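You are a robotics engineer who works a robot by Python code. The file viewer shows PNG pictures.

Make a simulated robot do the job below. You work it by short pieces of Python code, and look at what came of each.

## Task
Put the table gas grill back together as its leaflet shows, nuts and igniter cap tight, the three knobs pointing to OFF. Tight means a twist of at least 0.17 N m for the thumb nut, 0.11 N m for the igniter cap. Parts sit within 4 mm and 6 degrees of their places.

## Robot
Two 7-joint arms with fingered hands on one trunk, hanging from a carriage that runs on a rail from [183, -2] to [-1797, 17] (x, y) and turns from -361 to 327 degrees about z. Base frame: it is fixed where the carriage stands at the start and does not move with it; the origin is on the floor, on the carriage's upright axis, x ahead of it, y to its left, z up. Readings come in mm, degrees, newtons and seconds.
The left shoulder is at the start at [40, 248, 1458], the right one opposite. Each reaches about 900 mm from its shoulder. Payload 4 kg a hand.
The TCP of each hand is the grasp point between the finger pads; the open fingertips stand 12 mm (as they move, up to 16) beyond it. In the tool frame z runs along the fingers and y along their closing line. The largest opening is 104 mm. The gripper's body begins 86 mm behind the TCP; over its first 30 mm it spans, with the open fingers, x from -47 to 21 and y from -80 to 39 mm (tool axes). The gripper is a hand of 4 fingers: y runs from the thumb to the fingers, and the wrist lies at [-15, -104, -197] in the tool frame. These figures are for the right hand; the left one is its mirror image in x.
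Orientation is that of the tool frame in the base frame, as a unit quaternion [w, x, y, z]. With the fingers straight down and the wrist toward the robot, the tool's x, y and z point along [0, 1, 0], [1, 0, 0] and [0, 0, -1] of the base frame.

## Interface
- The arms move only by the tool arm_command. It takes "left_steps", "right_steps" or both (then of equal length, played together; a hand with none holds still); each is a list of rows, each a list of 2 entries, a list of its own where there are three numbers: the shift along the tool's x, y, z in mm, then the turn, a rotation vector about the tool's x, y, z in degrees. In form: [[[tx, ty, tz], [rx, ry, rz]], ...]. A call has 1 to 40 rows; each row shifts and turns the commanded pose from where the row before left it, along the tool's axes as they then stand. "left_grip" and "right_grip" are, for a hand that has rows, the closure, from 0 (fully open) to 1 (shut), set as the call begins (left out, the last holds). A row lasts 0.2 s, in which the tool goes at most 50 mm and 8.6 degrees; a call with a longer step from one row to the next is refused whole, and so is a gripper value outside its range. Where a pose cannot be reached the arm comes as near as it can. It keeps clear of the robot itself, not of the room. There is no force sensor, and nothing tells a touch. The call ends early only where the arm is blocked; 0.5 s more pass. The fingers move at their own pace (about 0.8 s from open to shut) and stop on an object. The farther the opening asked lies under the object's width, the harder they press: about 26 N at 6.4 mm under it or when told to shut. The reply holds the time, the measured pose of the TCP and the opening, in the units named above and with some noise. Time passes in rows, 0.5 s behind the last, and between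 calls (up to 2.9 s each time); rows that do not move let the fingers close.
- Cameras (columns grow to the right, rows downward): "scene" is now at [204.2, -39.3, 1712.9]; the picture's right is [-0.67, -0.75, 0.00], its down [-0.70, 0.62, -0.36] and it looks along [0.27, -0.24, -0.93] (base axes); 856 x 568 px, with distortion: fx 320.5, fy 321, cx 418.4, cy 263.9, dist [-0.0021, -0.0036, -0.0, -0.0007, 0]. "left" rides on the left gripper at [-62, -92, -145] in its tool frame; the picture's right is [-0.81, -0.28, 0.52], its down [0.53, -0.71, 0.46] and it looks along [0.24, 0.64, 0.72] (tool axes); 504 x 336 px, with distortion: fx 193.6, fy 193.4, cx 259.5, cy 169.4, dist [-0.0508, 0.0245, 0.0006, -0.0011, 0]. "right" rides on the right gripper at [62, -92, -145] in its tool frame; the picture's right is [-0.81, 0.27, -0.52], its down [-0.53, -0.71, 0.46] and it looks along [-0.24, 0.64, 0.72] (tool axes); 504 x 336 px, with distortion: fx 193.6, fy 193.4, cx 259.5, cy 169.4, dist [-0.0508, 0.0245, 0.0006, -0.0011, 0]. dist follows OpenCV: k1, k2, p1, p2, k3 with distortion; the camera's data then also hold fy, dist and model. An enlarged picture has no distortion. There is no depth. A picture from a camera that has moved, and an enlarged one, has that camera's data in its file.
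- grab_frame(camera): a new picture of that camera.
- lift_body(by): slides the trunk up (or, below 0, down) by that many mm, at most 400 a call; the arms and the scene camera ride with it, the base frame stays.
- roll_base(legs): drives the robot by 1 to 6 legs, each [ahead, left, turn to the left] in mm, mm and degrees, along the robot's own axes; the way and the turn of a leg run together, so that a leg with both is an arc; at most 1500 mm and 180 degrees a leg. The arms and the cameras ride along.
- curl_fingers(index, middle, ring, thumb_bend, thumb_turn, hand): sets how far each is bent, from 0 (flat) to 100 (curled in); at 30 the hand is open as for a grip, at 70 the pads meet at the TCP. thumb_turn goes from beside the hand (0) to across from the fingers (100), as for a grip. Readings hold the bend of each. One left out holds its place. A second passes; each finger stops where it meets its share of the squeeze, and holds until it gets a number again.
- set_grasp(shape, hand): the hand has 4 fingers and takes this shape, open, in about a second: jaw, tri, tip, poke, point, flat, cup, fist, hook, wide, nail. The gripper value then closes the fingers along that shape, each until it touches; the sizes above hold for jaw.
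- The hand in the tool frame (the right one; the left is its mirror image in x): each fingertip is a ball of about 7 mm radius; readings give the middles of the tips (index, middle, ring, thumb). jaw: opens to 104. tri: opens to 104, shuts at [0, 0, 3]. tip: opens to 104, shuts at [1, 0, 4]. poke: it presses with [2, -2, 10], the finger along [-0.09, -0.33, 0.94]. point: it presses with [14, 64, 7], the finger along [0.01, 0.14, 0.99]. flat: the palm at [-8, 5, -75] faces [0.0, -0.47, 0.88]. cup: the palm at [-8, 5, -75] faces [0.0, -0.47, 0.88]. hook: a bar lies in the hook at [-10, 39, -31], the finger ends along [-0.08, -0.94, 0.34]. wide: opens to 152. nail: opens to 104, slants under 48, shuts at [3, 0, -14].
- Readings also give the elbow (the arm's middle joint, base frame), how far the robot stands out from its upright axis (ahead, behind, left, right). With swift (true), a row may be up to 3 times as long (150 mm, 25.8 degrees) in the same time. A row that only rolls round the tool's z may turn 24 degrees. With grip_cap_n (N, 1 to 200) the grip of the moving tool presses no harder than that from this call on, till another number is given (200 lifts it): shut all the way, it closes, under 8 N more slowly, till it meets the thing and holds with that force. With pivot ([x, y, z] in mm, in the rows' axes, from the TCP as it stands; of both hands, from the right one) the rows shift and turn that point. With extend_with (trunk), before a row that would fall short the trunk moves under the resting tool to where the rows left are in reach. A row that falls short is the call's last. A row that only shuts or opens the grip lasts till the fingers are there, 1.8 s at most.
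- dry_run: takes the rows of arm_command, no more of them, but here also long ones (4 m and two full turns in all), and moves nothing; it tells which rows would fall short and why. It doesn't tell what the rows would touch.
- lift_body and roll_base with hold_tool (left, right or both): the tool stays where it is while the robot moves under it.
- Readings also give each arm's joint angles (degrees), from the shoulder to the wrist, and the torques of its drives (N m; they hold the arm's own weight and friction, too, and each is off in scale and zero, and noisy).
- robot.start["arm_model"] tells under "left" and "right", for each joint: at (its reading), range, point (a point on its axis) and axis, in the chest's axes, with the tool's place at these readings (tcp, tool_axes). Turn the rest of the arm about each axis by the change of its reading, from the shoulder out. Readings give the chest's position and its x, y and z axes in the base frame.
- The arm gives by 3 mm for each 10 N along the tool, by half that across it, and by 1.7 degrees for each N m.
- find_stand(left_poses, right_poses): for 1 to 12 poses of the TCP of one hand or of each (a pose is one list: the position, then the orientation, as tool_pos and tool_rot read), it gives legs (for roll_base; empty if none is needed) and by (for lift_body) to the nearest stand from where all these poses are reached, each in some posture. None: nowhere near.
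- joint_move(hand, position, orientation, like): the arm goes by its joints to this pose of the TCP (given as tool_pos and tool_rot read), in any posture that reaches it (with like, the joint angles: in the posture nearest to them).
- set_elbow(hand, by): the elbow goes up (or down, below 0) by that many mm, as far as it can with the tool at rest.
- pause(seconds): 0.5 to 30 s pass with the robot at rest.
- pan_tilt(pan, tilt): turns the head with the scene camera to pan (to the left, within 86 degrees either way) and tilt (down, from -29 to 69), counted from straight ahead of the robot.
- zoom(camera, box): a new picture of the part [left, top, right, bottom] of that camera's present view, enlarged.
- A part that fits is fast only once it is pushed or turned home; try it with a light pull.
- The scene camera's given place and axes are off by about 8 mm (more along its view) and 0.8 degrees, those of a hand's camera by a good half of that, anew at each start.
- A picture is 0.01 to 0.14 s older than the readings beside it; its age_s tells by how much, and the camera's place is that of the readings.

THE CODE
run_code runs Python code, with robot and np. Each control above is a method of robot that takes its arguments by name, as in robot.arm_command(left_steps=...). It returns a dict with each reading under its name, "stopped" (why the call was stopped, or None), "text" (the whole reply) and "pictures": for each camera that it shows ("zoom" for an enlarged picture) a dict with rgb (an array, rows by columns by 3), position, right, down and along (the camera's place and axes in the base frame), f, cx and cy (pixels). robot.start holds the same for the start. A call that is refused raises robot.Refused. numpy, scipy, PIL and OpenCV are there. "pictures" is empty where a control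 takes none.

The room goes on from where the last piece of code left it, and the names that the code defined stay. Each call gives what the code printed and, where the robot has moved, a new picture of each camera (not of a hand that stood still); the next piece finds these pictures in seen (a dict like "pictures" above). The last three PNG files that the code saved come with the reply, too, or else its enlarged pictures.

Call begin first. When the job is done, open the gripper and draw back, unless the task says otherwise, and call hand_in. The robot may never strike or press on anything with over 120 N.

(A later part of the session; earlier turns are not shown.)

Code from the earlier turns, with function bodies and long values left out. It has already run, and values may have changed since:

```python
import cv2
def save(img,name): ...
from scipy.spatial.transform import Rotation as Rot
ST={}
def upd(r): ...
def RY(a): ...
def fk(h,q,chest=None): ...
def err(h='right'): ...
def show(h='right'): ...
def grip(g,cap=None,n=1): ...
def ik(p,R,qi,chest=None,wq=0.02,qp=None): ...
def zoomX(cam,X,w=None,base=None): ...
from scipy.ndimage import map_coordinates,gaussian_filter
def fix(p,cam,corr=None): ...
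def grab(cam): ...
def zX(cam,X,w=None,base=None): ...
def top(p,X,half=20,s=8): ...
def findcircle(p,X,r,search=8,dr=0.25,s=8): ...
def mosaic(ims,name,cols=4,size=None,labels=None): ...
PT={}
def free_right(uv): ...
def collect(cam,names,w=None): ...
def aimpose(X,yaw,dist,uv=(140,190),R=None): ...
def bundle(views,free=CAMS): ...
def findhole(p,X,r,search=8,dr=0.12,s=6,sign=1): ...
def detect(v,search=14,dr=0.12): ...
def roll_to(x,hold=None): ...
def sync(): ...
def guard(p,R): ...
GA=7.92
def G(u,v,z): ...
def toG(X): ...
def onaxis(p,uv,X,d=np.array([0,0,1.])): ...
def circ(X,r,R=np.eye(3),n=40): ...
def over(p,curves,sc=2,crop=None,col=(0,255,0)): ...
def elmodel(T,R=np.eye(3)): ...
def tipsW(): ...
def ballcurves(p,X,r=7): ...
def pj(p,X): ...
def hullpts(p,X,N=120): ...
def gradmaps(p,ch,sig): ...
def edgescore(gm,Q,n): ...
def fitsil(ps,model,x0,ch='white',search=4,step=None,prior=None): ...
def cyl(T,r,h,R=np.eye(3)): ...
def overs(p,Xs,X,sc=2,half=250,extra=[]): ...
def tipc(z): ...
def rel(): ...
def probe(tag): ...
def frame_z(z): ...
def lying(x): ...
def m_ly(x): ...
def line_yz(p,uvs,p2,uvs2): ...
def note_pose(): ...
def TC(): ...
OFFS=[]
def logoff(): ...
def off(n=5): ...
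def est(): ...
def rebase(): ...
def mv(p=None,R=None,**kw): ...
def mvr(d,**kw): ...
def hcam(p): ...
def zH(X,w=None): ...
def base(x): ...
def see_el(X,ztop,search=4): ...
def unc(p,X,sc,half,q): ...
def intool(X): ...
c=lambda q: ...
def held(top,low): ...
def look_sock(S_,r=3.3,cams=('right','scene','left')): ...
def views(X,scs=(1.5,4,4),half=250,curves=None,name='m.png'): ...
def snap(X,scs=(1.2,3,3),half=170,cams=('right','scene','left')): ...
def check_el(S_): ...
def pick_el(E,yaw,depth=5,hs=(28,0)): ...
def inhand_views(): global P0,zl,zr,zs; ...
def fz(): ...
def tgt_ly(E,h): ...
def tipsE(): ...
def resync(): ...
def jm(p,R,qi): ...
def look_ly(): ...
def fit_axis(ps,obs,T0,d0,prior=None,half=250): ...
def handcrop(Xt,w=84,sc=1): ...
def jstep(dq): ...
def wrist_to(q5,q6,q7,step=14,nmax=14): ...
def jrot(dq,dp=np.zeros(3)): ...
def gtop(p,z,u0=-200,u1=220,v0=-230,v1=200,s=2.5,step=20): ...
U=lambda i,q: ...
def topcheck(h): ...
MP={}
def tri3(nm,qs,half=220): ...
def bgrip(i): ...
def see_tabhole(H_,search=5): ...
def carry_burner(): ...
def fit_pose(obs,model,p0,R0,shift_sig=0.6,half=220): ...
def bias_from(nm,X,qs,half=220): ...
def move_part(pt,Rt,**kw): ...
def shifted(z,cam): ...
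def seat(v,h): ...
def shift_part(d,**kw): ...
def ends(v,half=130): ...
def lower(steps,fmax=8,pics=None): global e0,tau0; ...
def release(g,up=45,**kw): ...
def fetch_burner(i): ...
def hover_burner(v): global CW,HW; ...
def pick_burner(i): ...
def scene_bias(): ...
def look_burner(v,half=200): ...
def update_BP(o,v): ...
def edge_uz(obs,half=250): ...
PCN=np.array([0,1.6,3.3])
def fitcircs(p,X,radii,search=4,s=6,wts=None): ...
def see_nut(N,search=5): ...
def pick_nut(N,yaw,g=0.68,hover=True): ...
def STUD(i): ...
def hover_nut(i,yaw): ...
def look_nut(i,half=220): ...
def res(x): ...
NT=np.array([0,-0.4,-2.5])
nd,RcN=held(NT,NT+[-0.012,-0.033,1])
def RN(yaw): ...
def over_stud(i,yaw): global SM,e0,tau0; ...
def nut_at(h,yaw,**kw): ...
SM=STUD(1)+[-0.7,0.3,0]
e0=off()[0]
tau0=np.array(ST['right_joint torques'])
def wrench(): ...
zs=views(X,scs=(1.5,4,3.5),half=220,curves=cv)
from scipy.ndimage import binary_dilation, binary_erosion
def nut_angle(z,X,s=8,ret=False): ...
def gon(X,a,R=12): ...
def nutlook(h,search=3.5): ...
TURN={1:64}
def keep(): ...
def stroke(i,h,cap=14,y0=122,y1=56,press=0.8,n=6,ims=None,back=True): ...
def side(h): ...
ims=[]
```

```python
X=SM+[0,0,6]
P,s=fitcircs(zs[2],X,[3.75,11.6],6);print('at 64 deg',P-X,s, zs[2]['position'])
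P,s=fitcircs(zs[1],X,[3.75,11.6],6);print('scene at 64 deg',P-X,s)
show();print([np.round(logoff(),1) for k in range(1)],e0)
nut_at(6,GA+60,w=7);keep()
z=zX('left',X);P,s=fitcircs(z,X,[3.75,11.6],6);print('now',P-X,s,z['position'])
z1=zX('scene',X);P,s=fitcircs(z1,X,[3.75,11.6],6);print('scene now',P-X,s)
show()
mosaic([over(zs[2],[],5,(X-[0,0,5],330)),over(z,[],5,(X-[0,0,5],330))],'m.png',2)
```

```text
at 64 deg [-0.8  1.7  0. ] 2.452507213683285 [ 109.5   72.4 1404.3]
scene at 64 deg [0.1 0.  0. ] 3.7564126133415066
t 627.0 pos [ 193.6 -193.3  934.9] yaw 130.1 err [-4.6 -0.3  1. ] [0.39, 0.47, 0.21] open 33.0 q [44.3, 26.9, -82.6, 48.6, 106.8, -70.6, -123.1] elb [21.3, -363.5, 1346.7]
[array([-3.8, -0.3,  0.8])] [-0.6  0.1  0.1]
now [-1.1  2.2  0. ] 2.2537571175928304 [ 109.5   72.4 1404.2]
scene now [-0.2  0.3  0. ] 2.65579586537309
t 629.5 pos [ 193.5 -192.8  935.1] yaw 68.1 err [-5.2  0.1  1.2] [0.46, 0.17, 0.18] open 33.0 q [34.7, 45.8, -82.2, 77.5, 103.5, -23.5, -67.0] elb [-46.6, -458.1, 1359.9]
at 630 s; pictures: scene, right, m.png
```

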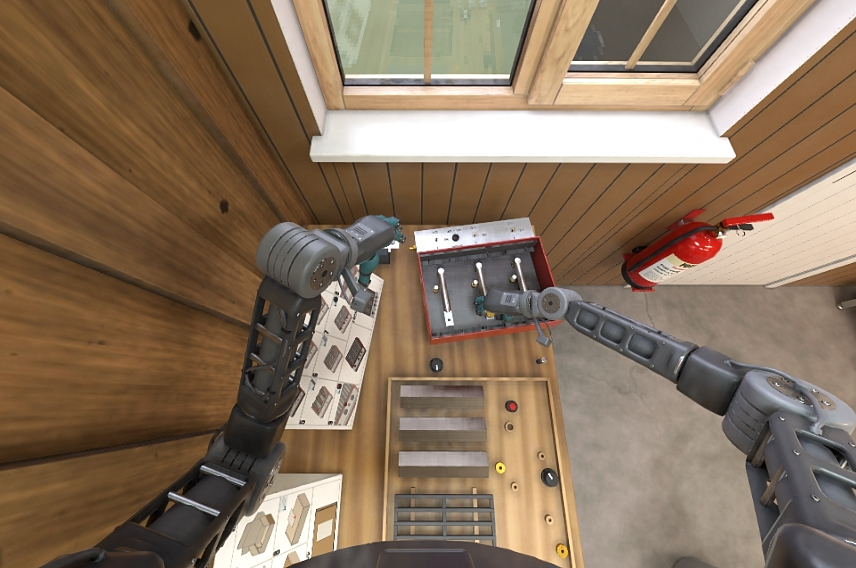

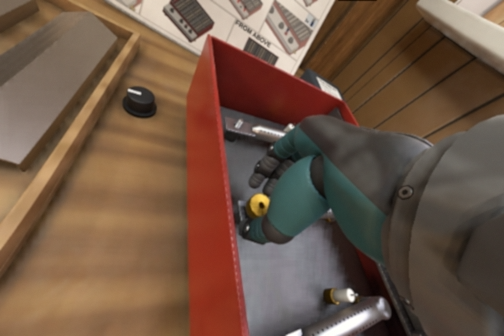

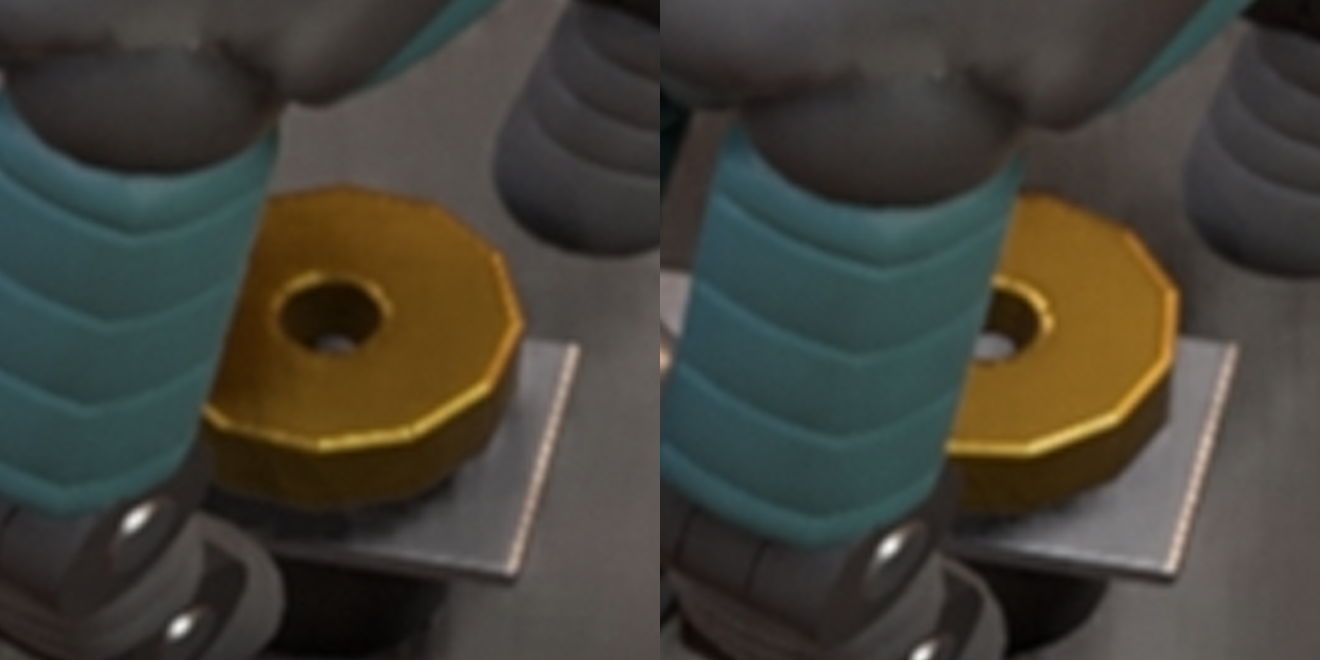

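```python
def stroke(i,h,cap=14,y0=122,y1=56,press=0.5,n=6,ims=None,lft=True):
    global e0
    ea=nut_at(h,GA+y0,w=7);keep();P0,a0,q,im=nutlook(h,4.5);out=[]
    grip(1.0,cap=cap,n=3);keep();_,a,q,im=nutlook(h);tot=-((a-a0+15)%30-15);out.append(tot);a0=a;ez=[]
    if ims is not None: ims.append(im)
    st=(y0-y1)/n
    for k in range(1,n+1):
        e=nut_at(h-press,GA+y0-st*k,w=6);keep();_,a,q,im=nutlook(h);d=-((a-a0+st/2+15)%30-15-st/2);a0=a;tot+=d;out.append(d);ez.append(e[2])
    if ims is not None: ims.append(im)
    op=ST['right_opening'];grip(0.68,n=3);eb=nut_at(h,GA+y1);keep();P1,a,q,im=nutlook(h,4.5);d=-((a-a0+15)%30-15);tot+=d;out.append(d)
    TURN[i]=TURN.get(i,0)+tot
    lat=-((P0+P1)/2-SM-[0,0,h]);dr=(ea+eb)/2
    corr=0.35*dr+0.35*lat;corr[2]=0.3*dr[2];e0=e0+corr
    L=side(6)[0] if lft else np.zeros(3)
    print('h %.1f'%h,'off',(P0-SM)[:2],(P1-SM)[:2],'rd',dr,'turn',[int(round(o)) for o in out],'sum %.0f total %.0f'%(tot,TURN[i]),'ez %.1f'%np.mean(ez),'op',op,'left',np.round(L[:2],2).tolist())
    return tot,L
e0=np.array([-4.0,0,0.6]);h=5.5;ims=[]
for k in range(6):
    t,L=stroke(1,h,ims=ims);h-=0.15
    if t<45: break
mosaic(ims,'m.png',4)
```

```text
h 5.5 off [-1.1 -0.8] [0.8 1.2] rd [-0.1 -0.1 -0.4] turn [0, 9, 10, 11, 11, 11, 12, 1] sum 65 total 560 ez 0.1 op 14.6 left [-1.05, 2.4]
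h 5.3 off [1.4 1.3] [1.9 1.5] rd [-1.4 -1.   0.1] turn [0, 7, 10, 11, 11, 12, 9, 0] sum 60 total 620 ez -0.1 op 15.7 left [-1.1, 2.65]
h 5.2 off [-0.2 -0.8] [ 0.3 -1.5] rd [-0.3  1.2 -0.3] turn [0, 8, 10, 13, 10, 11, 11, 0] sum 65 total 685 ez 0.5 op 15.3 left [-1.05, 2.6]
h 5.0 off [-0.9 -0.5] [1.2 0.4] rd [-0.6 -0.8  0.6] turn [0, 6, 12, 11, 11, 11, 8, 1] sum 61 total 745 ez 0.6 op 15.5 left [-1.2, 2.7]
h 4.9 off [ 0.1 -0.1] [ 0.6 -0.4] rd [-0.6  0.1  1. ] turn [-1, 4, 14, 10, 10, 11, 10, 0] sum 57 total 803 ez 1.1 op 14.8 left [-1.1, 2.8]
h 4.7 off [ 0.1 -0.8] [1.7 0.4] rd [-0.8 -0.8  1. ] turn [0, 12, 11, 10, 12, 11, 11, 0] sum 67 total 870 ez 1.7 op 16.5 left [-1.1, 3.0]
at 697 s; pictures: scene, right, m.png
```

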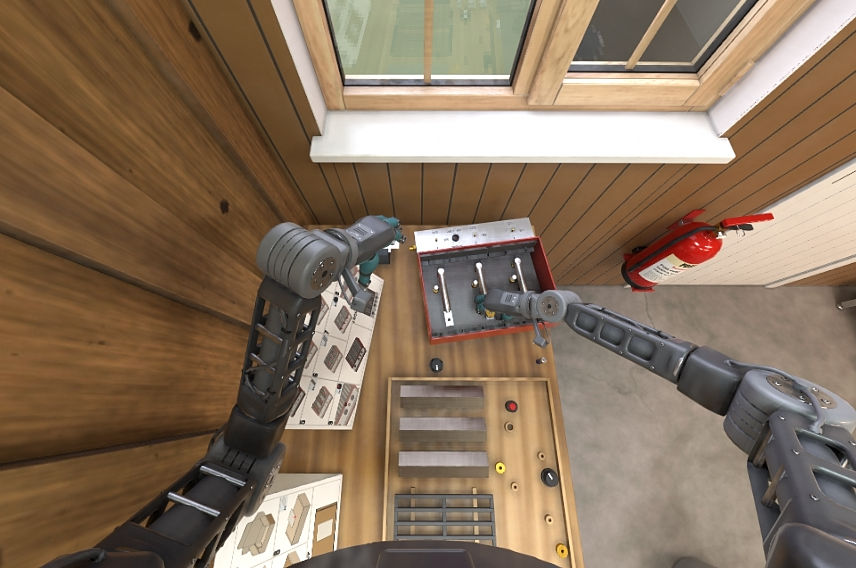

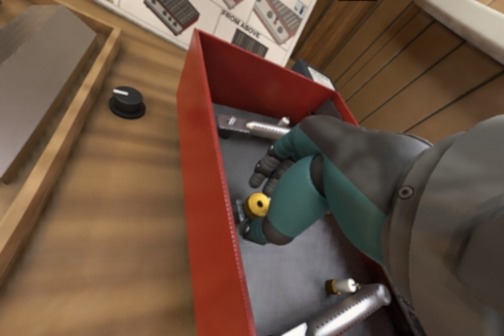

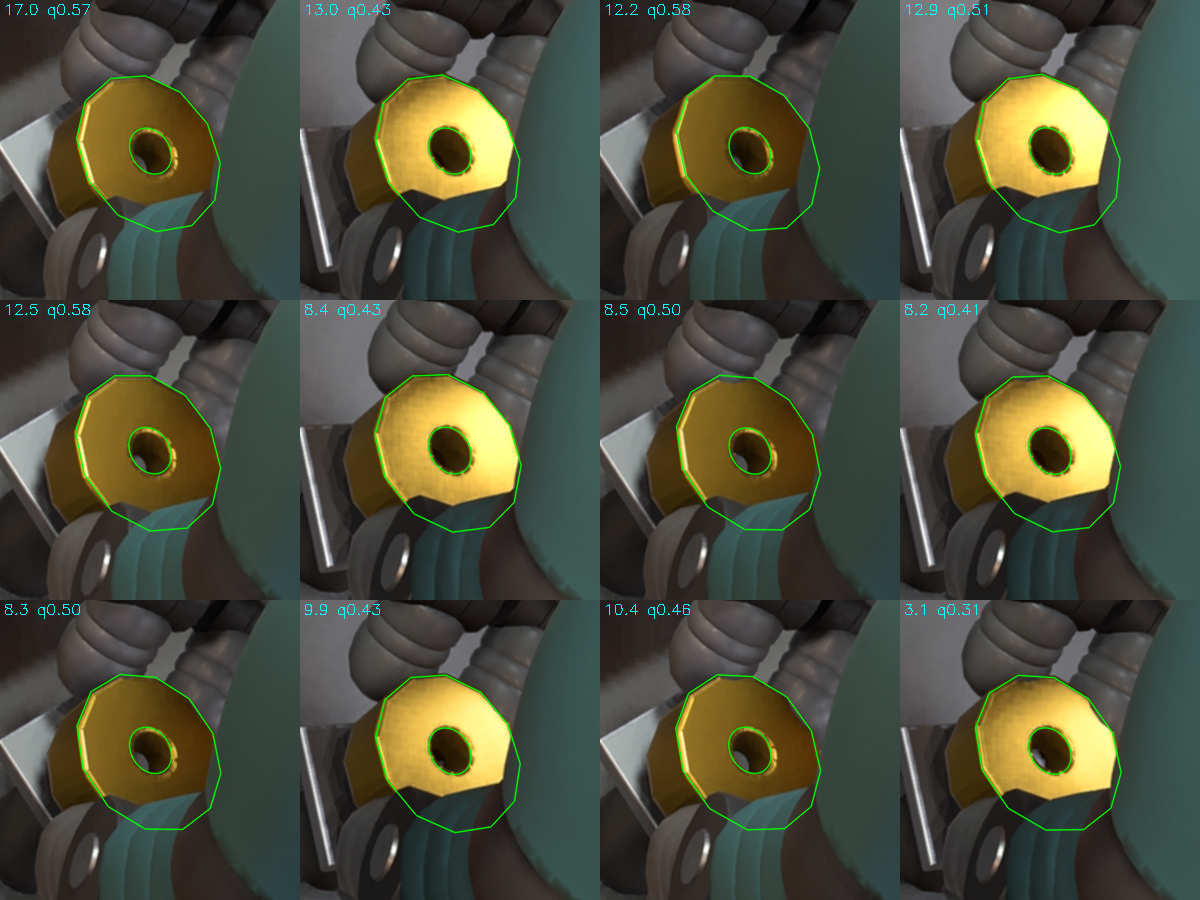

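```python
ims=[]
for k in range(10):
    h=max(3.0,h-0.18);t,L=stroke(1,h,ims=ims)
    if t<45: break
mosaic(ims[-8:],'m.png',4)
```

```text
h 4.4 off [-1.1 -0.3] [1.1 0.7] rd [-0.2 -0.4 -0.5] turn [0, 6, 11, 14, 11, 9, 12, -1] sum 62 total 932 ez 0.3 op 15.4 left [-1.3, 3.0]
h 4.2 off [-0.5  0.1] [1.3 0.4] rd [-0.6 -1.1  0.7] turn [0, 10, 11, 11, 13, 10, 14, -2] sum 67 total 999 ez 1.1 op 14.9 left [-1.25, 3.2]
h 4.1 off [-0.9 -0.2] [1.2 0.6] rd [-0.2 -0.8  0.2] turn [0, 7, 11, 12, 13, 11, 9, 1] sum 63 total 1062 ez 1.6 op 14.7 left [-1.4, 3.2]
h 3.9 off [ 0.1 -1.3] [0.9 0.3] rd [-1.1 -0.6  1.6] turn [0, 9, 10, 14, 12, 11, 11, -1] sum 67 total 1129 ez 1.5 op 15.9 left [-1.35, 3.25]
h 3.7 off [ 0.  -0.7] [1.6 0.2] rd [-1.1 -0.3  0.3] turn [0, 10, 10, 11, 10, 10, 13, 0] sum 64 total 1193 ez 1.1 op 16.7 left [-1.35, 3.35]
h 3.5 off [ 0.3 -0.8] [0.1 0.1] rd [-0.8 -0.6  1.7] turn [0, 8, 10, 11, 10, 8, 13, 0] sum 61 total 1253 ez 1.3 op 16.0 left [-1.35, 3.5]
h 3.3 off [0.8 0.9] [1.4 0.6] rd [-1.4 -0.8  0.1] turn [0, 10, 10, 13, 11, 9, 11, 0] sum 64 total 1318 ez 0.5 op 14.4 left [-1.45, 3.5]
h 3.2 off [-0.8 -0.2] [0.8 1. ] rd [-0.2 -1.1 -0. ] turn [0, 7, 13, 10, 10, 12, 11, 0] sum 63 total 1381 ez 0.7 op 17.0 left [-1.4, 3.75]
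h 3.0 off [ 0.7 -1.7] [0.4 0.3] rd [-0.5 -1.   1.7] turn [1, 10, 9, 10, 11, 10, 11, -1] sum 62 total 1443 ez 2.1 op 15.6 left [-1.45, 3.8]
h 3.0 off [0.2 0.3] [ 1.3 -0.4] rd [-0.4  0.4 -0.4] turn [0, 2, 10, 8, 11, 7, 9, -1] sum 46 total 1488 ez 0.2 op 13.1 left [-1.55, 3.75]
at 810 s; pictures: scene, m.png
```

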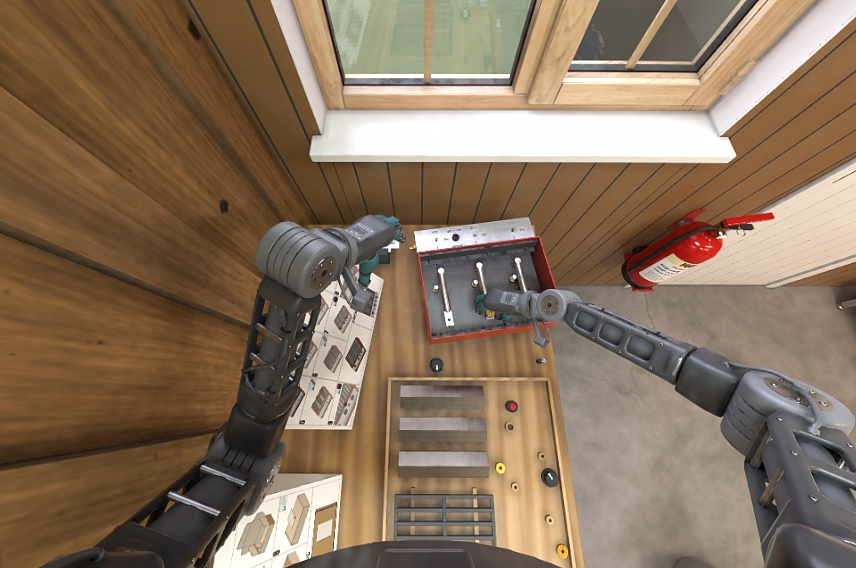

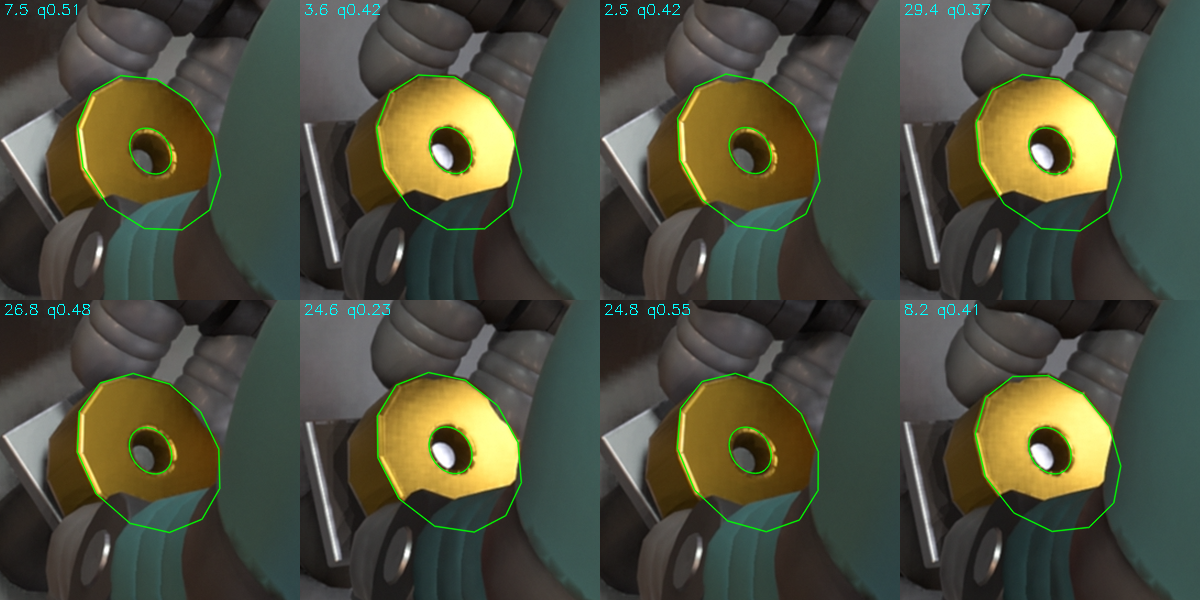

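```python
ims=[]
for k in range(2):
    t,L=stroke(1,3.0,ims=ims);print(ST['right_fingertips'])
mosaic(ims[-8:],'m.png',4)
```

```text
h 3.0 off [-0.1 -0.3] [0.9 0.3] rd [-0.6 -0.9  0.5] turn [0, 1, 4, 10, 10, 0, 10, -10] sum 24 total 1513 ez -0.2 op 9.2 left [-1.55, 3.75]
[[7.5, 23.9, 4.1], [-8.2, 23.9, 4.0], [-24.5, -7.2, -55.0], [-0.2, -25.1, 3.7]]
code116:10: RuntimeWarning: invalid value encountered in scalar divide
  c=(np.minimum(mag,12)*np.exp(12j*th))[m].sum();q=abs(c)/np.minimum(mag,12)[m].sum()
h 3.0 off [ 0.1 -0.9] [1.7 0.1] rd [-0.5  0.1  0. ] turn [0, 1, 0, 0, 2, 8, 4, -5] sum 10 total 1523 ez 0.3 op 5.9 left [-1.55, 3.7]
[[9.3, 22.9, 4.2], [-9.6, 24.0, 3.6], [-25.5, -7.0, -54.2], [-0.2, -24.5, 3.4]]
at 832 s; pictures: scene, m.png
```

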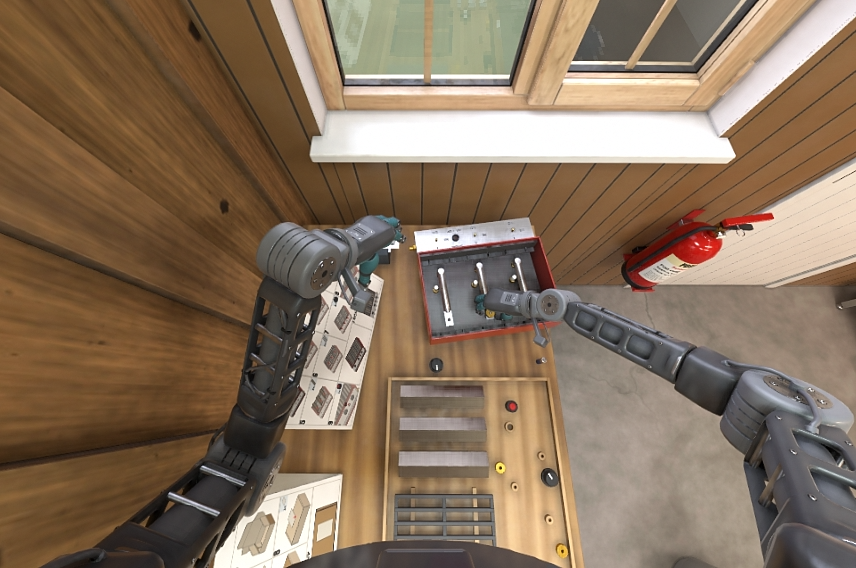

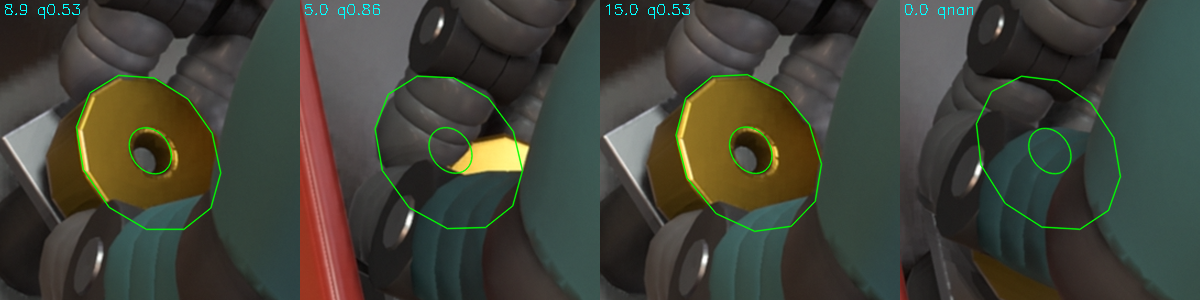

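```python
def jac():
    q=np.array(ST['right_joint angles']);p,R,pts=fk('right',q);J=[]
    for i in range(7):
        p2,R2,_=fk('right',q+np.eye(7)[i]*.1);J.append(np.r_[(p2-p)/1000,Rot.from_matrix(R2@R.T).as_rotvec()]/np.radians(.1))
    return np.array(J)
nut_at(3,GA+95,w=6);keep()
print(np.round(jac(),3).tolist())
T=[]
for k in range(8):
    upd(robot.pause(seconds=0.5));T.append(ST['right_joint torques'])
print(np.mean(T,0).round(3).tolist(),np.std(T,0).round(3).tolist())
P,a,q,im=nutlook(3);print(P-SM,a,q);save(im,'m.png')
```

```text
[[0.629, -0.003, 0.388, -0.005, -1.0, 0.0], [0.029, -0.735, -0.043, -0.792, 0.004, -0.61], [0.396, 0.061, 0.25, 0.497, -0.576, -0.649], [-0.069, 0.428, 0.189, 0.684, -0.2, 0.701], [-0.012, 0.163, 0.093, 0.713, 0.388, -0.585], [0.216, 0.012, -0.043, -0.079, -0.784, -0.616], [-0.037, 0.003, 0.011, -0.162, 0.619, -0.768]]
[13.055, 3.904, 6.01, 3.205, 0.658, -0.274, 0.118] [0.14, 0.245, 0.144, 0.24, 0.031, 0.025, 0.025]
[0.8 0.2 3. ] 4.356124405728203 0.4734292213318049
at 838 s; pictures: scene, right, m.png
```

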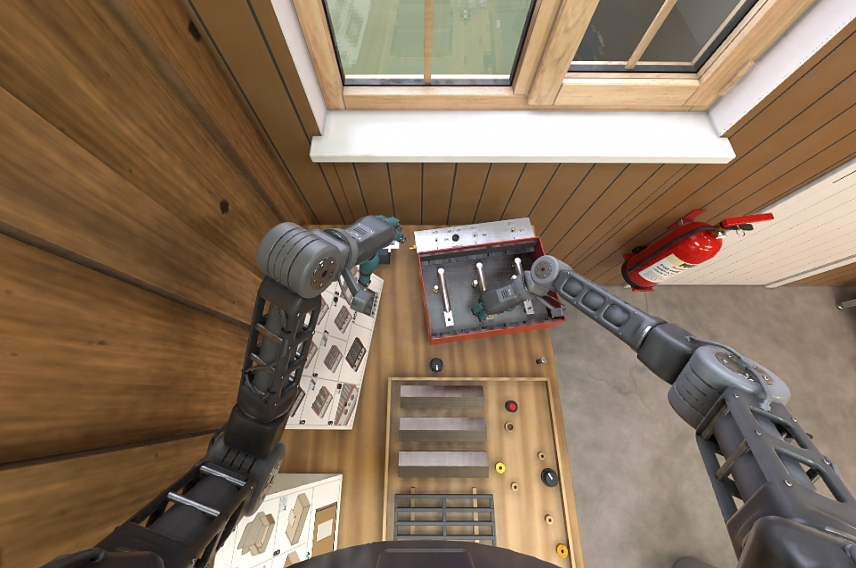

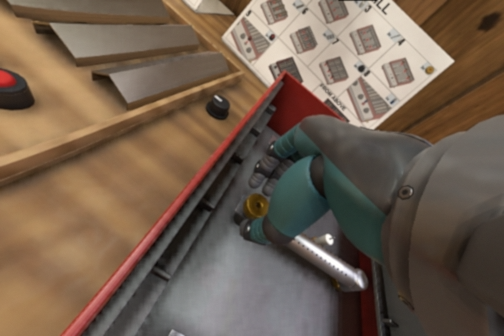

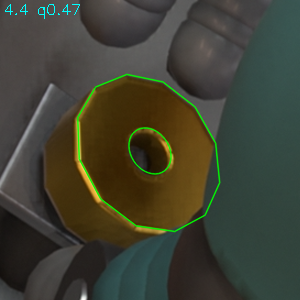

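```python
def torq(n=3):
    T=[np.array(ST['right_joint torques'])]
    for k in range(n-1):
        upd(robot.pause(seconds=0.5));T.append(np.array(ST['right_joint torques']))
    return np.mean(T,0)
def twist(d):
    J=jac();w=1/np.array([.25,.25,.2,.2,.03,.03,.03])
    A=np.r_[J*w[:,None],np.diag([0,0,0,1/.04,1/.04,0])];b=np.r_[d*w,np.zeros(6)]
    return np.linalg.lstsq(A,b,rcond=None)[0]   # wrench that the hand puts on the thing
def tighten(h,cap,y0=108,steps=(5,10,15,20,25,30),ref=None,look=None):
    look=look or nutlook
    if ref is None:
        nut_at(h,GA+y0+5,w=6);nut_at(h,GA+y0);ref=[]
        for s in steps: nut_at(h,GA+y0-s);ref.append(torq())
    nut_at(h,GA+y0+5,w=6);nut_at(h,GA+y0);keep();P,a0,q,im=look(h);ims=[im];print('off',P-SM,'angle',round(a0,1))
    grip(1.0,cap=cap,n=4);print(ST['right_opening'],ST['right_fingertips']);op0=ST['right_opening']
    for s,r in zip(steps,ref):
        nut_at(h,GA+y0-s);W=twist(torq()-r);keep();_,a,q,im=look(h);ims.append(im)
        ft=np.array(ST['right_fingertips'])[[0,1,3]]
        print(s,'turned %.1f q%.2f'%(-((a-a0+20)%30-20),q),'F',W[:3],'M',np.round(W[3:],2).tolist(),'op',ST['right_opening'],ft.tolist())
        if ST['right_opening']<op0-4: break
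    grip(0.68,n=3);keep();P,a,q,im=look(h);ims.append(im);print('after: turned %.1f'%(-((a-a0+20)%30-20)))
    mosaic(ims,'m.png',4);return ref
REF=tighten(2.5,22)
```

```text
off [1.3 0.2 2.5] angle 4.3
15.2 [[8.1, 11.4, 4.0], [-8.2, 12.4, 4.1], [-25.8, -6.7, -61.9], [-1.2, -19.9, 3.5]]
5 turned 0.9 q0.50 F [-0.3 -0.2  0.1] M [0.01, -0.0, -0.04] op 12.4 [[9.0, 12.0, 4.2], [-8.2, 12.4, 4.1], [-2.6, -17.8, 2.7]]
10 turned 0.4 q0.52 F [ 2.4 -1.7 -0.5] M [-0.01, -0.01, -0.07] op 13.3 [[9.5, 10.0, 3.6], [-8.1, 12.8, 2.9], [1.9, -16.5, 1.4]]
15 turned 1.0 q0.54 F [ 6.2 -0.  -1.9] M [0.01, -0.02, -0.2] op 13.5 [[9.5, 10.0, 3.6], [-11.2, 13.4, 3.8], [-0.8, -17.0, 2.6]]
20 turned -0.2 q0.51 F [ 5.9 -1.8 -2. ] M [-0.0, -0.01, -0.19] op 12.5 [[9.1, 10.6, 3.7], [-7.3, 15.0, 3.7], [-0.4, -17.3, 2.0]]
25 turned 0.6 q0.47 F [ 4.8 -0.4 -1. ] M [-0.01, -0.0, -0.15] op 12.8 [[8.6, 9.3, 2.8], [-7.1, 13.8, 4.2], [-1.9, -16.7, 2.0]]
30 turned 2.3 q0.46 F [1.7 0.6 1.5] M [-0.0, 0.0, -0.09] op 11.8 [[11.1, 10.2, 4.2], [-8.4, 12.8, 3.8], [1.3, -17.8, 3.9]]
after: turned 1.3
at 866 s; pictures: scene, right, m.png
```

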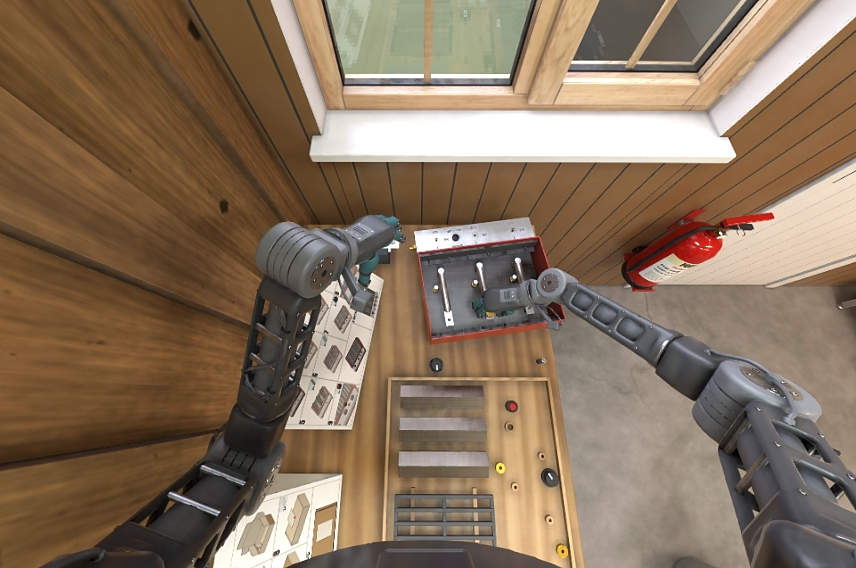

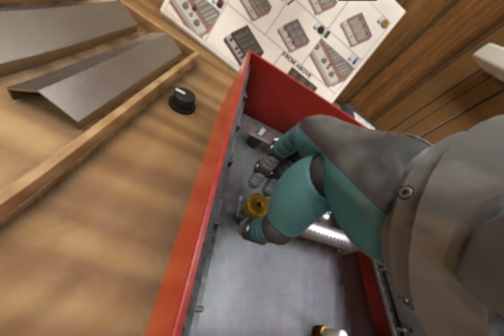

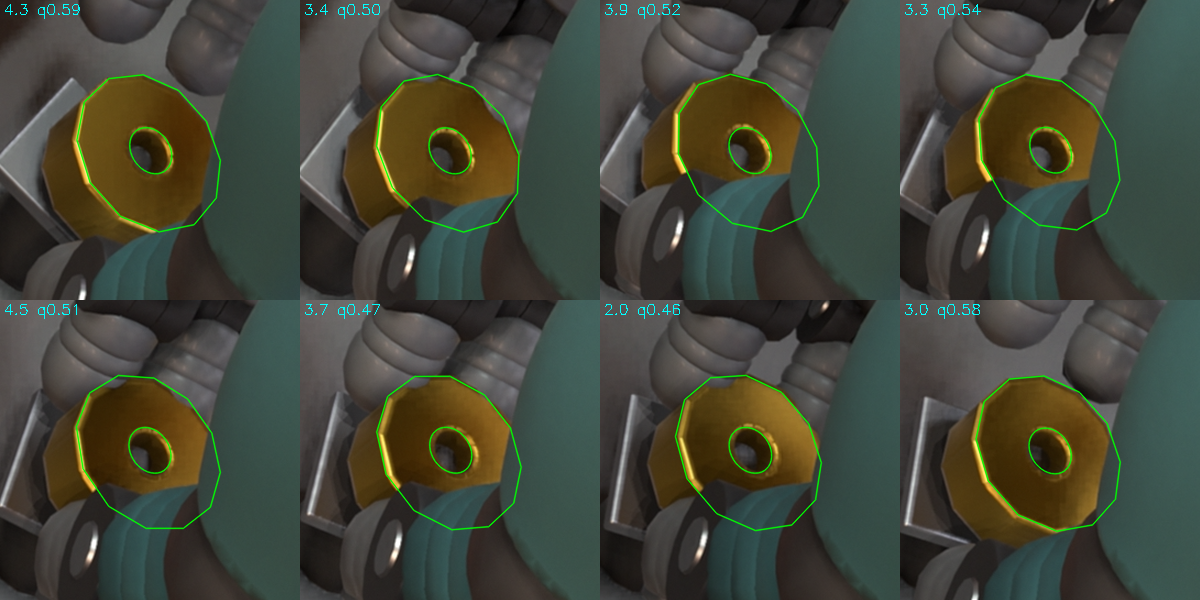

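```python
e0=e0+[-0.5,0,0]
REF=tighten(2.0,200)
```

```text
off [0.8 0.2 2. ] angle 3.3
12.6 [[9.6, 10.2, 4.7], [-8.7, 10.5, 4.2], [-24.4, -5.8, -62.2], [-1.9, -20.0, 3.1]]
5 turned 0.8 q0.65 F [0.6 1.  2.7] M [0.04, -0.01, -0.1] op 10.4 [[11.8, 2.6, 1.5], [-9.8, 11.7, 2.8], [6.3, -15.7, 2.6]]
10 turned 0.6 q0.62 F [4.5 1.1 0.2] M [0.01, -0.01, -0.12] op 9.4 [[12.0, 2.0, 1.6], [-6.5, 12.2, 3.9], [3.8, -16.9, 1.9]]
15 turned 13.1 q0.26 F [ 9.6  3.6 -2.4] M [0.01, -0.03, -0.34] op 11.8 [[8.5, 1.9, 0.8], [-9.9, 14.1, 4.0], [1.4, -16.6, 2.4]]
20 turned 19.7 q0.14 F [11.1  2.8 -2.4] M [0.01, -0.03, -0.22] op 11.3 [[7.3, 1.4, 1.1], [-8.8, 13.7, 4.2], [-1.7, -16.3, 1.7]]
25 turned 2.4 q0.09 F [ 9.2  2.4 -0.5] M [0.03, -0.01, -0.25] op 11.4 [[7.3, 1.4, 1.1], [-8.5, 15.2, 3.7], [-1.7, -16.3, 1.7]]
30 turned -3.9 q0.20 F [11.5  0.4 -2.6] M [0.03, -0.05, -0.43] op 8.4 [[6.8, -1.9, 1.2], [-7.9, 12.8, 3.3], [2.1, -13.1, 1.6]]
after: turned 1.8
at 894 s; pictures: scene, m.png
```

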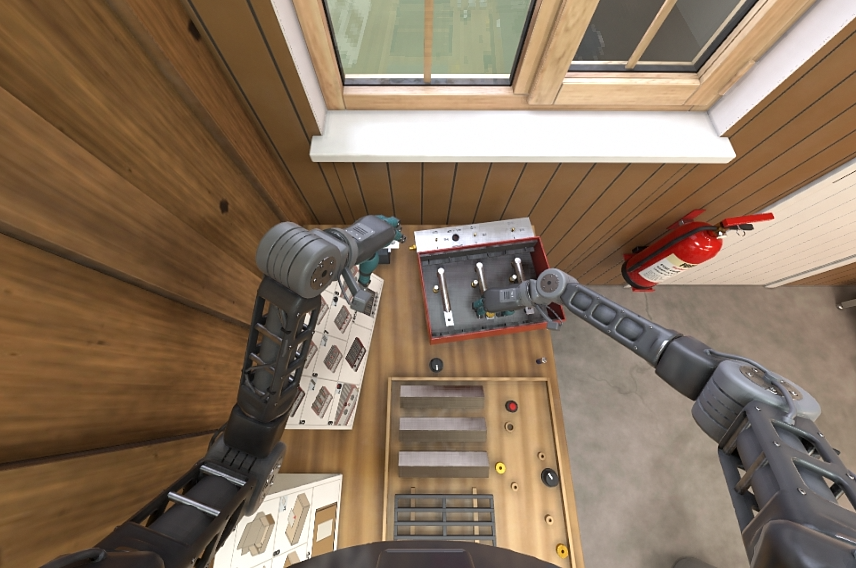

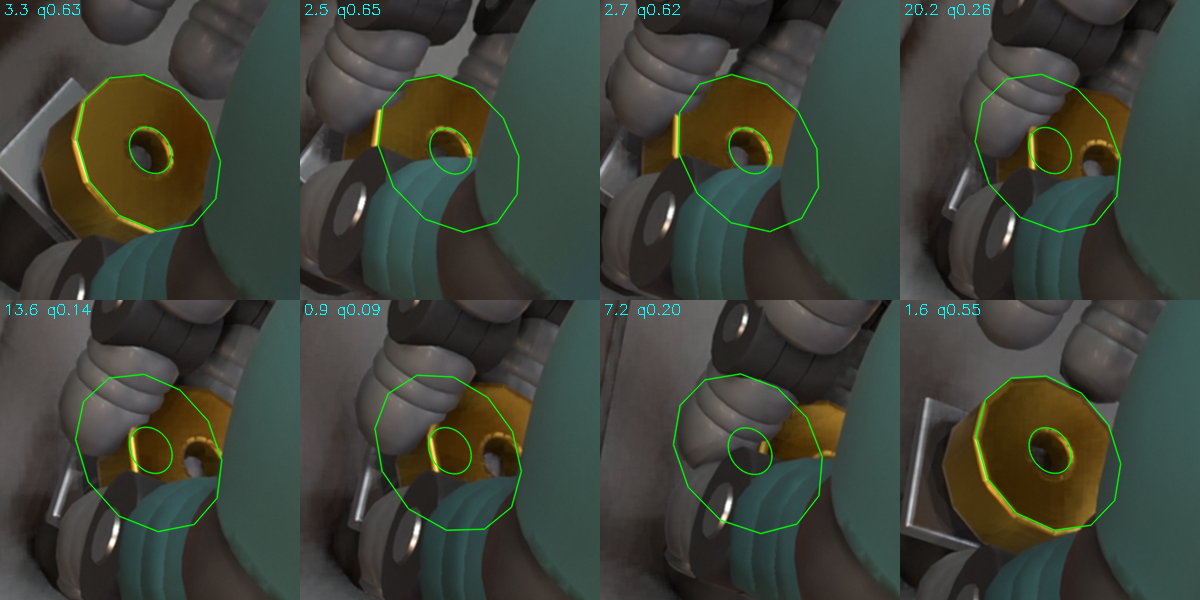

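```python
nut_at(2.5,GA+90,w=6);keep()
mvr([0,0,20],v=7);mvr([0,0,50],v=17);mvr([0,0,60],v=30);show()
resync()
X=SM+[0,0,2]
views(X,scs=(1.5,4,3.5),half=220)
```

```text
! tracking error [-12.5  -3.6   4.3] at [ 209.3 -190.   947.4]
t 897.5 pos [ 207.9 -190.6 1058.4] yaw 97.7 err [-1.4 -0.6  1. ] [-0.04, -0.03, -0.09] open 34.9 q [46.0, 49.7, -77.8, 85.6, 106.6, -54.2, -81.5] elb [-20.6, -474.7, 1402.8]
at 897 s; pictures: scene, right, m.png
```

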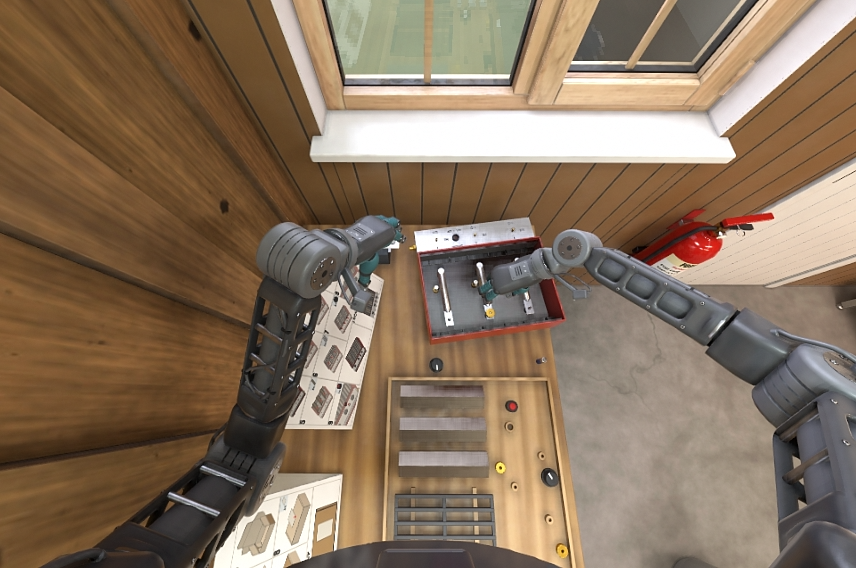

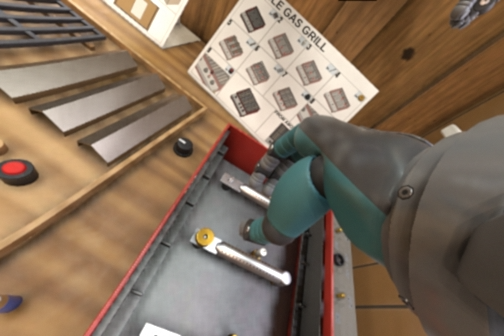

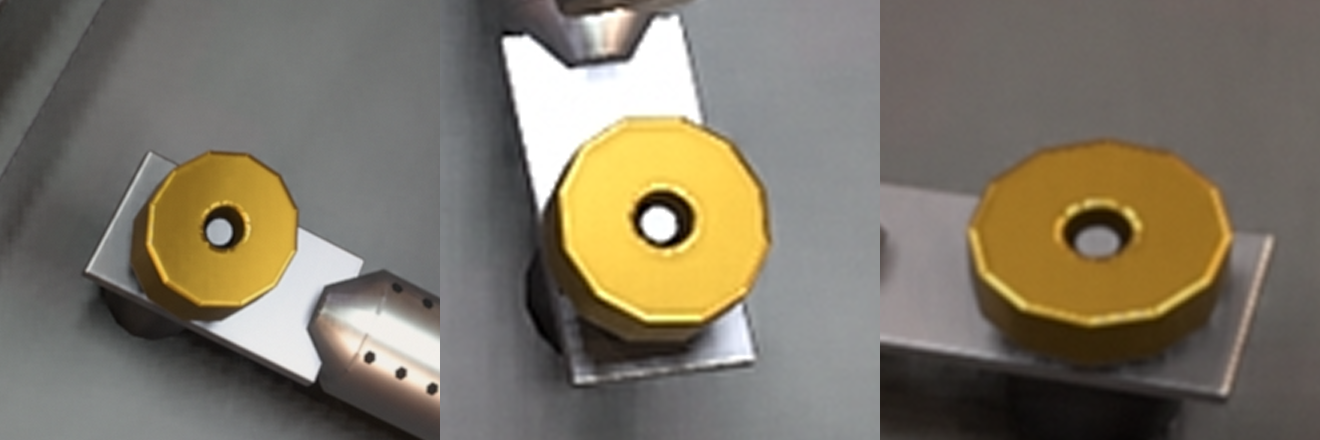

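```python
mv([208,-196,1060],RY(0))
base(-620)
N=np.array(PT['nut2']);R=RY(0)
grip(0.68,n=2);mv(N+[0,0,100]-R@PCN,R);mv(N+[0,0,55]-R@PCN,R,v=20);mv(N+[0,0,30]-R@PCN,R,v=12)
P,s,z=see_nut(N);print(P-N,s)
save(over(z,[circ(P,3.5),circ(P,12.3)],1.5),'m.png');show()
```

```text
base [-615.3    4.2 1560.2] hd -0.26 [526.0, 94.0, 338.0, 560.0]
[1.6 0.1 0. ] 2.915381248986362
t 907.2 pos [-182.5 -196.3  913.4] yaw 0.0 err [-0.4 -0.4 -0.3] [-0.08, -0.08, 0.0] open 34.9 q [13.6, 37.9, -62.5, 86.3, -8.0, -43.2, 74.1] elb [-496.4, -420.3, 1295.5]
at 907 s; pictures: scene, right, left, m.png
```

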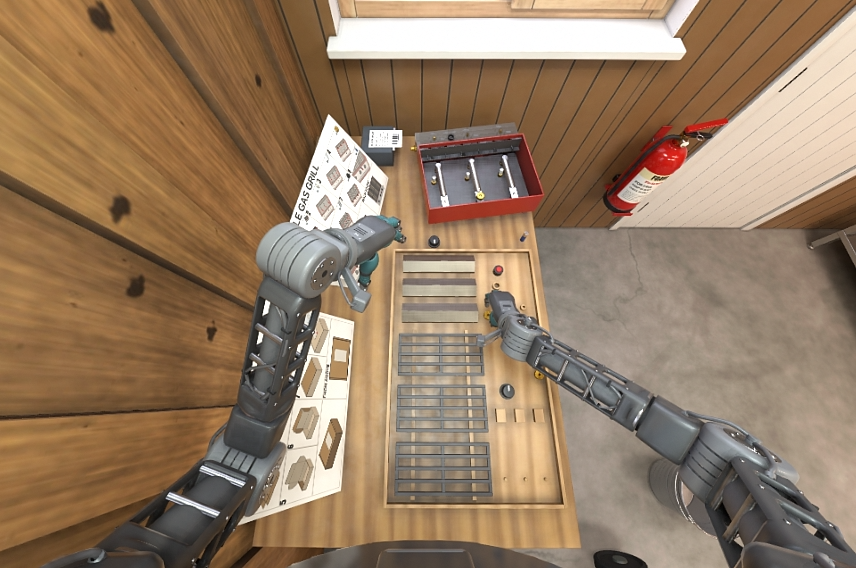

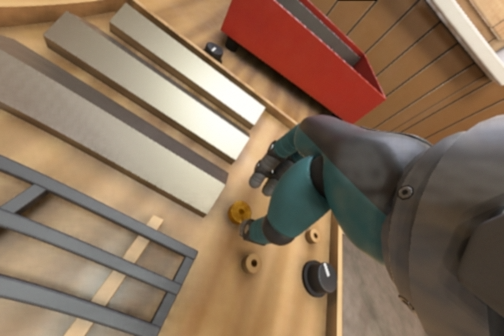

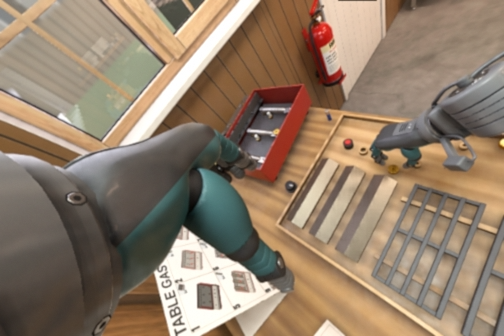

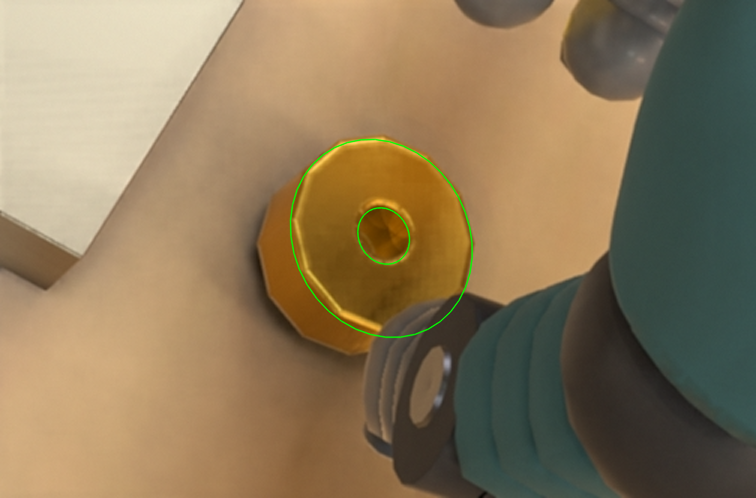

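```python
NT1=NT.copy();RcN1=RcN.copy();print(Rot.from_matrix(RcN).as_rotvec()*57.3)
NT=pick_nut(N+[1.6,0.1,0],0,hover=False);print(NT)
```

```text
[-1.9  0.7  0. ]
nut off [0.1 0.  0. ] 2.9
15 [1.  0.8 0.3]
5 [0.9 0.3 0.3]
-5 [0.4 0.4 0.7]
in tool [-0.   0.7 -1.5] 3.0
14.2 [[8.9, 13.5, 4.4], [-9.0, 15.2, 5.3], [-25.0, -7.1, -55.9], [1.0, -20.9, 4.0]]
in tool [ 0.5 -0.2 -1.5] 2.6
13.7
in tool [ 0.2  0.6 -1.5] 2.8
[ 0.2  0.6 -1.5]
at 913 s; pictures: scene, right, m.png
```

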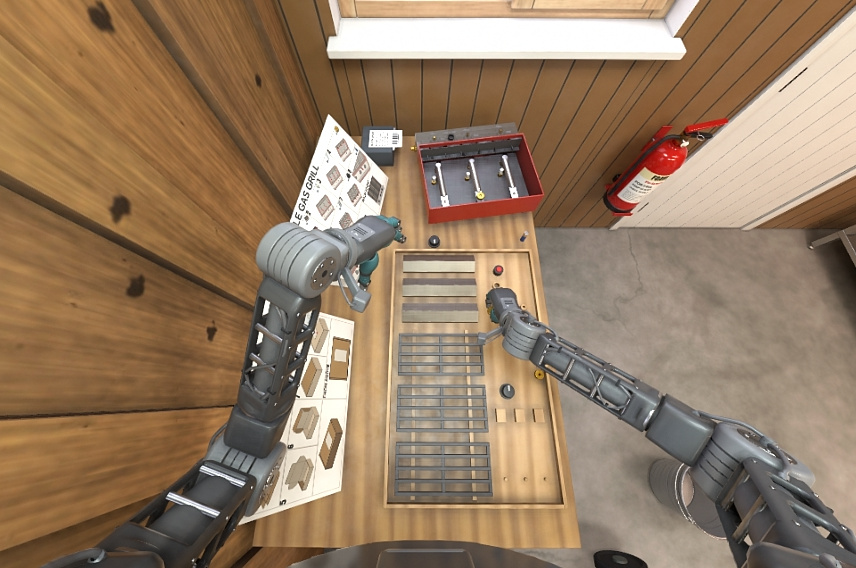

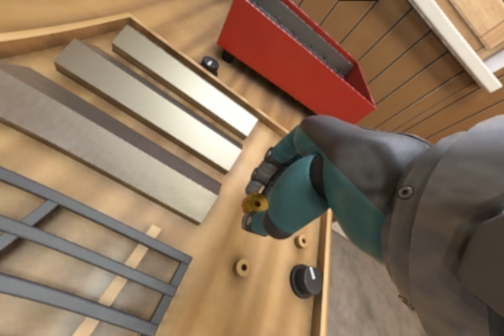

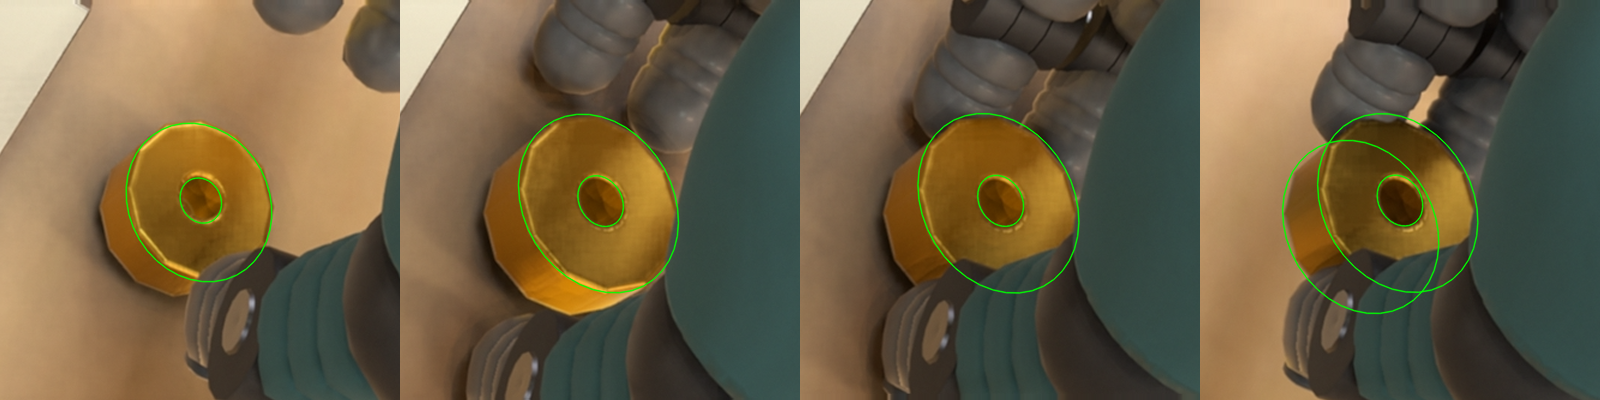

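```python
RcN=np.eye(3);YW=GA+122
mv([-180,-196,1060],RY(0));mv([-180,-196,1060],RY(60))
base(-230)
S_=STUD(0);R=RN(YW)
mv(S_+[10,0,130]-R@NT,R)
def over_stud(i,yaw,hs=(100,70,50,40)):
    global SM,e0,tau0
    S_=STUD(i);R=RN(yaw)
    for h in hs: mv(S_+[0,0,h]-R@NT,R,v=20)
    z=zH(S_);P,s=fitcircs(z,S_,[2.3],1.8);P2,s2=fitcircs(z,S_-[0,0,11.8],[4.3],3);print('stud off',P-S_,round(s,1),'tab hole',P2-S_,round(s2,1))
    pe,Re=est();X=pe+Re@NT;Pn,s=fitcircs(z,X,[3.75,11.6],2);print('nut',intool(Pn))
    im=over(z,[circ(P,2.2),circ(P2,4.3),circ(Pn,3.5),circ(Pn,12)],2,(S_,300));SM=P;e0=off()[0];MP['S']=(z,S_,2);save(im,'m.png')
over_stud(0,YW);show()
```

```text
base [-221.     1.9 1560.2] hd -0.56 [526.0, 94.0, 338.0, 585.0]
stud off [-0.2 -0.4  0. ] 2.4 tab hole [ -0.6  -0.4 -11.8] 3.9
nut [-0.7  0.2 -1.5]
t 924.8 pos [181.7 -79.4 969.2] yaw 129.8 err [-1.5 -0.2  0.3] [-0.04, 0.11, -0.15] open 13.0 q [46.9, 24.5, -87.5, 65.6, 100.4, -62.4, -102.6] elb [39.3, -355.5, 1350.1]
at 925 s; pictures: scene, right, left, m.png
```

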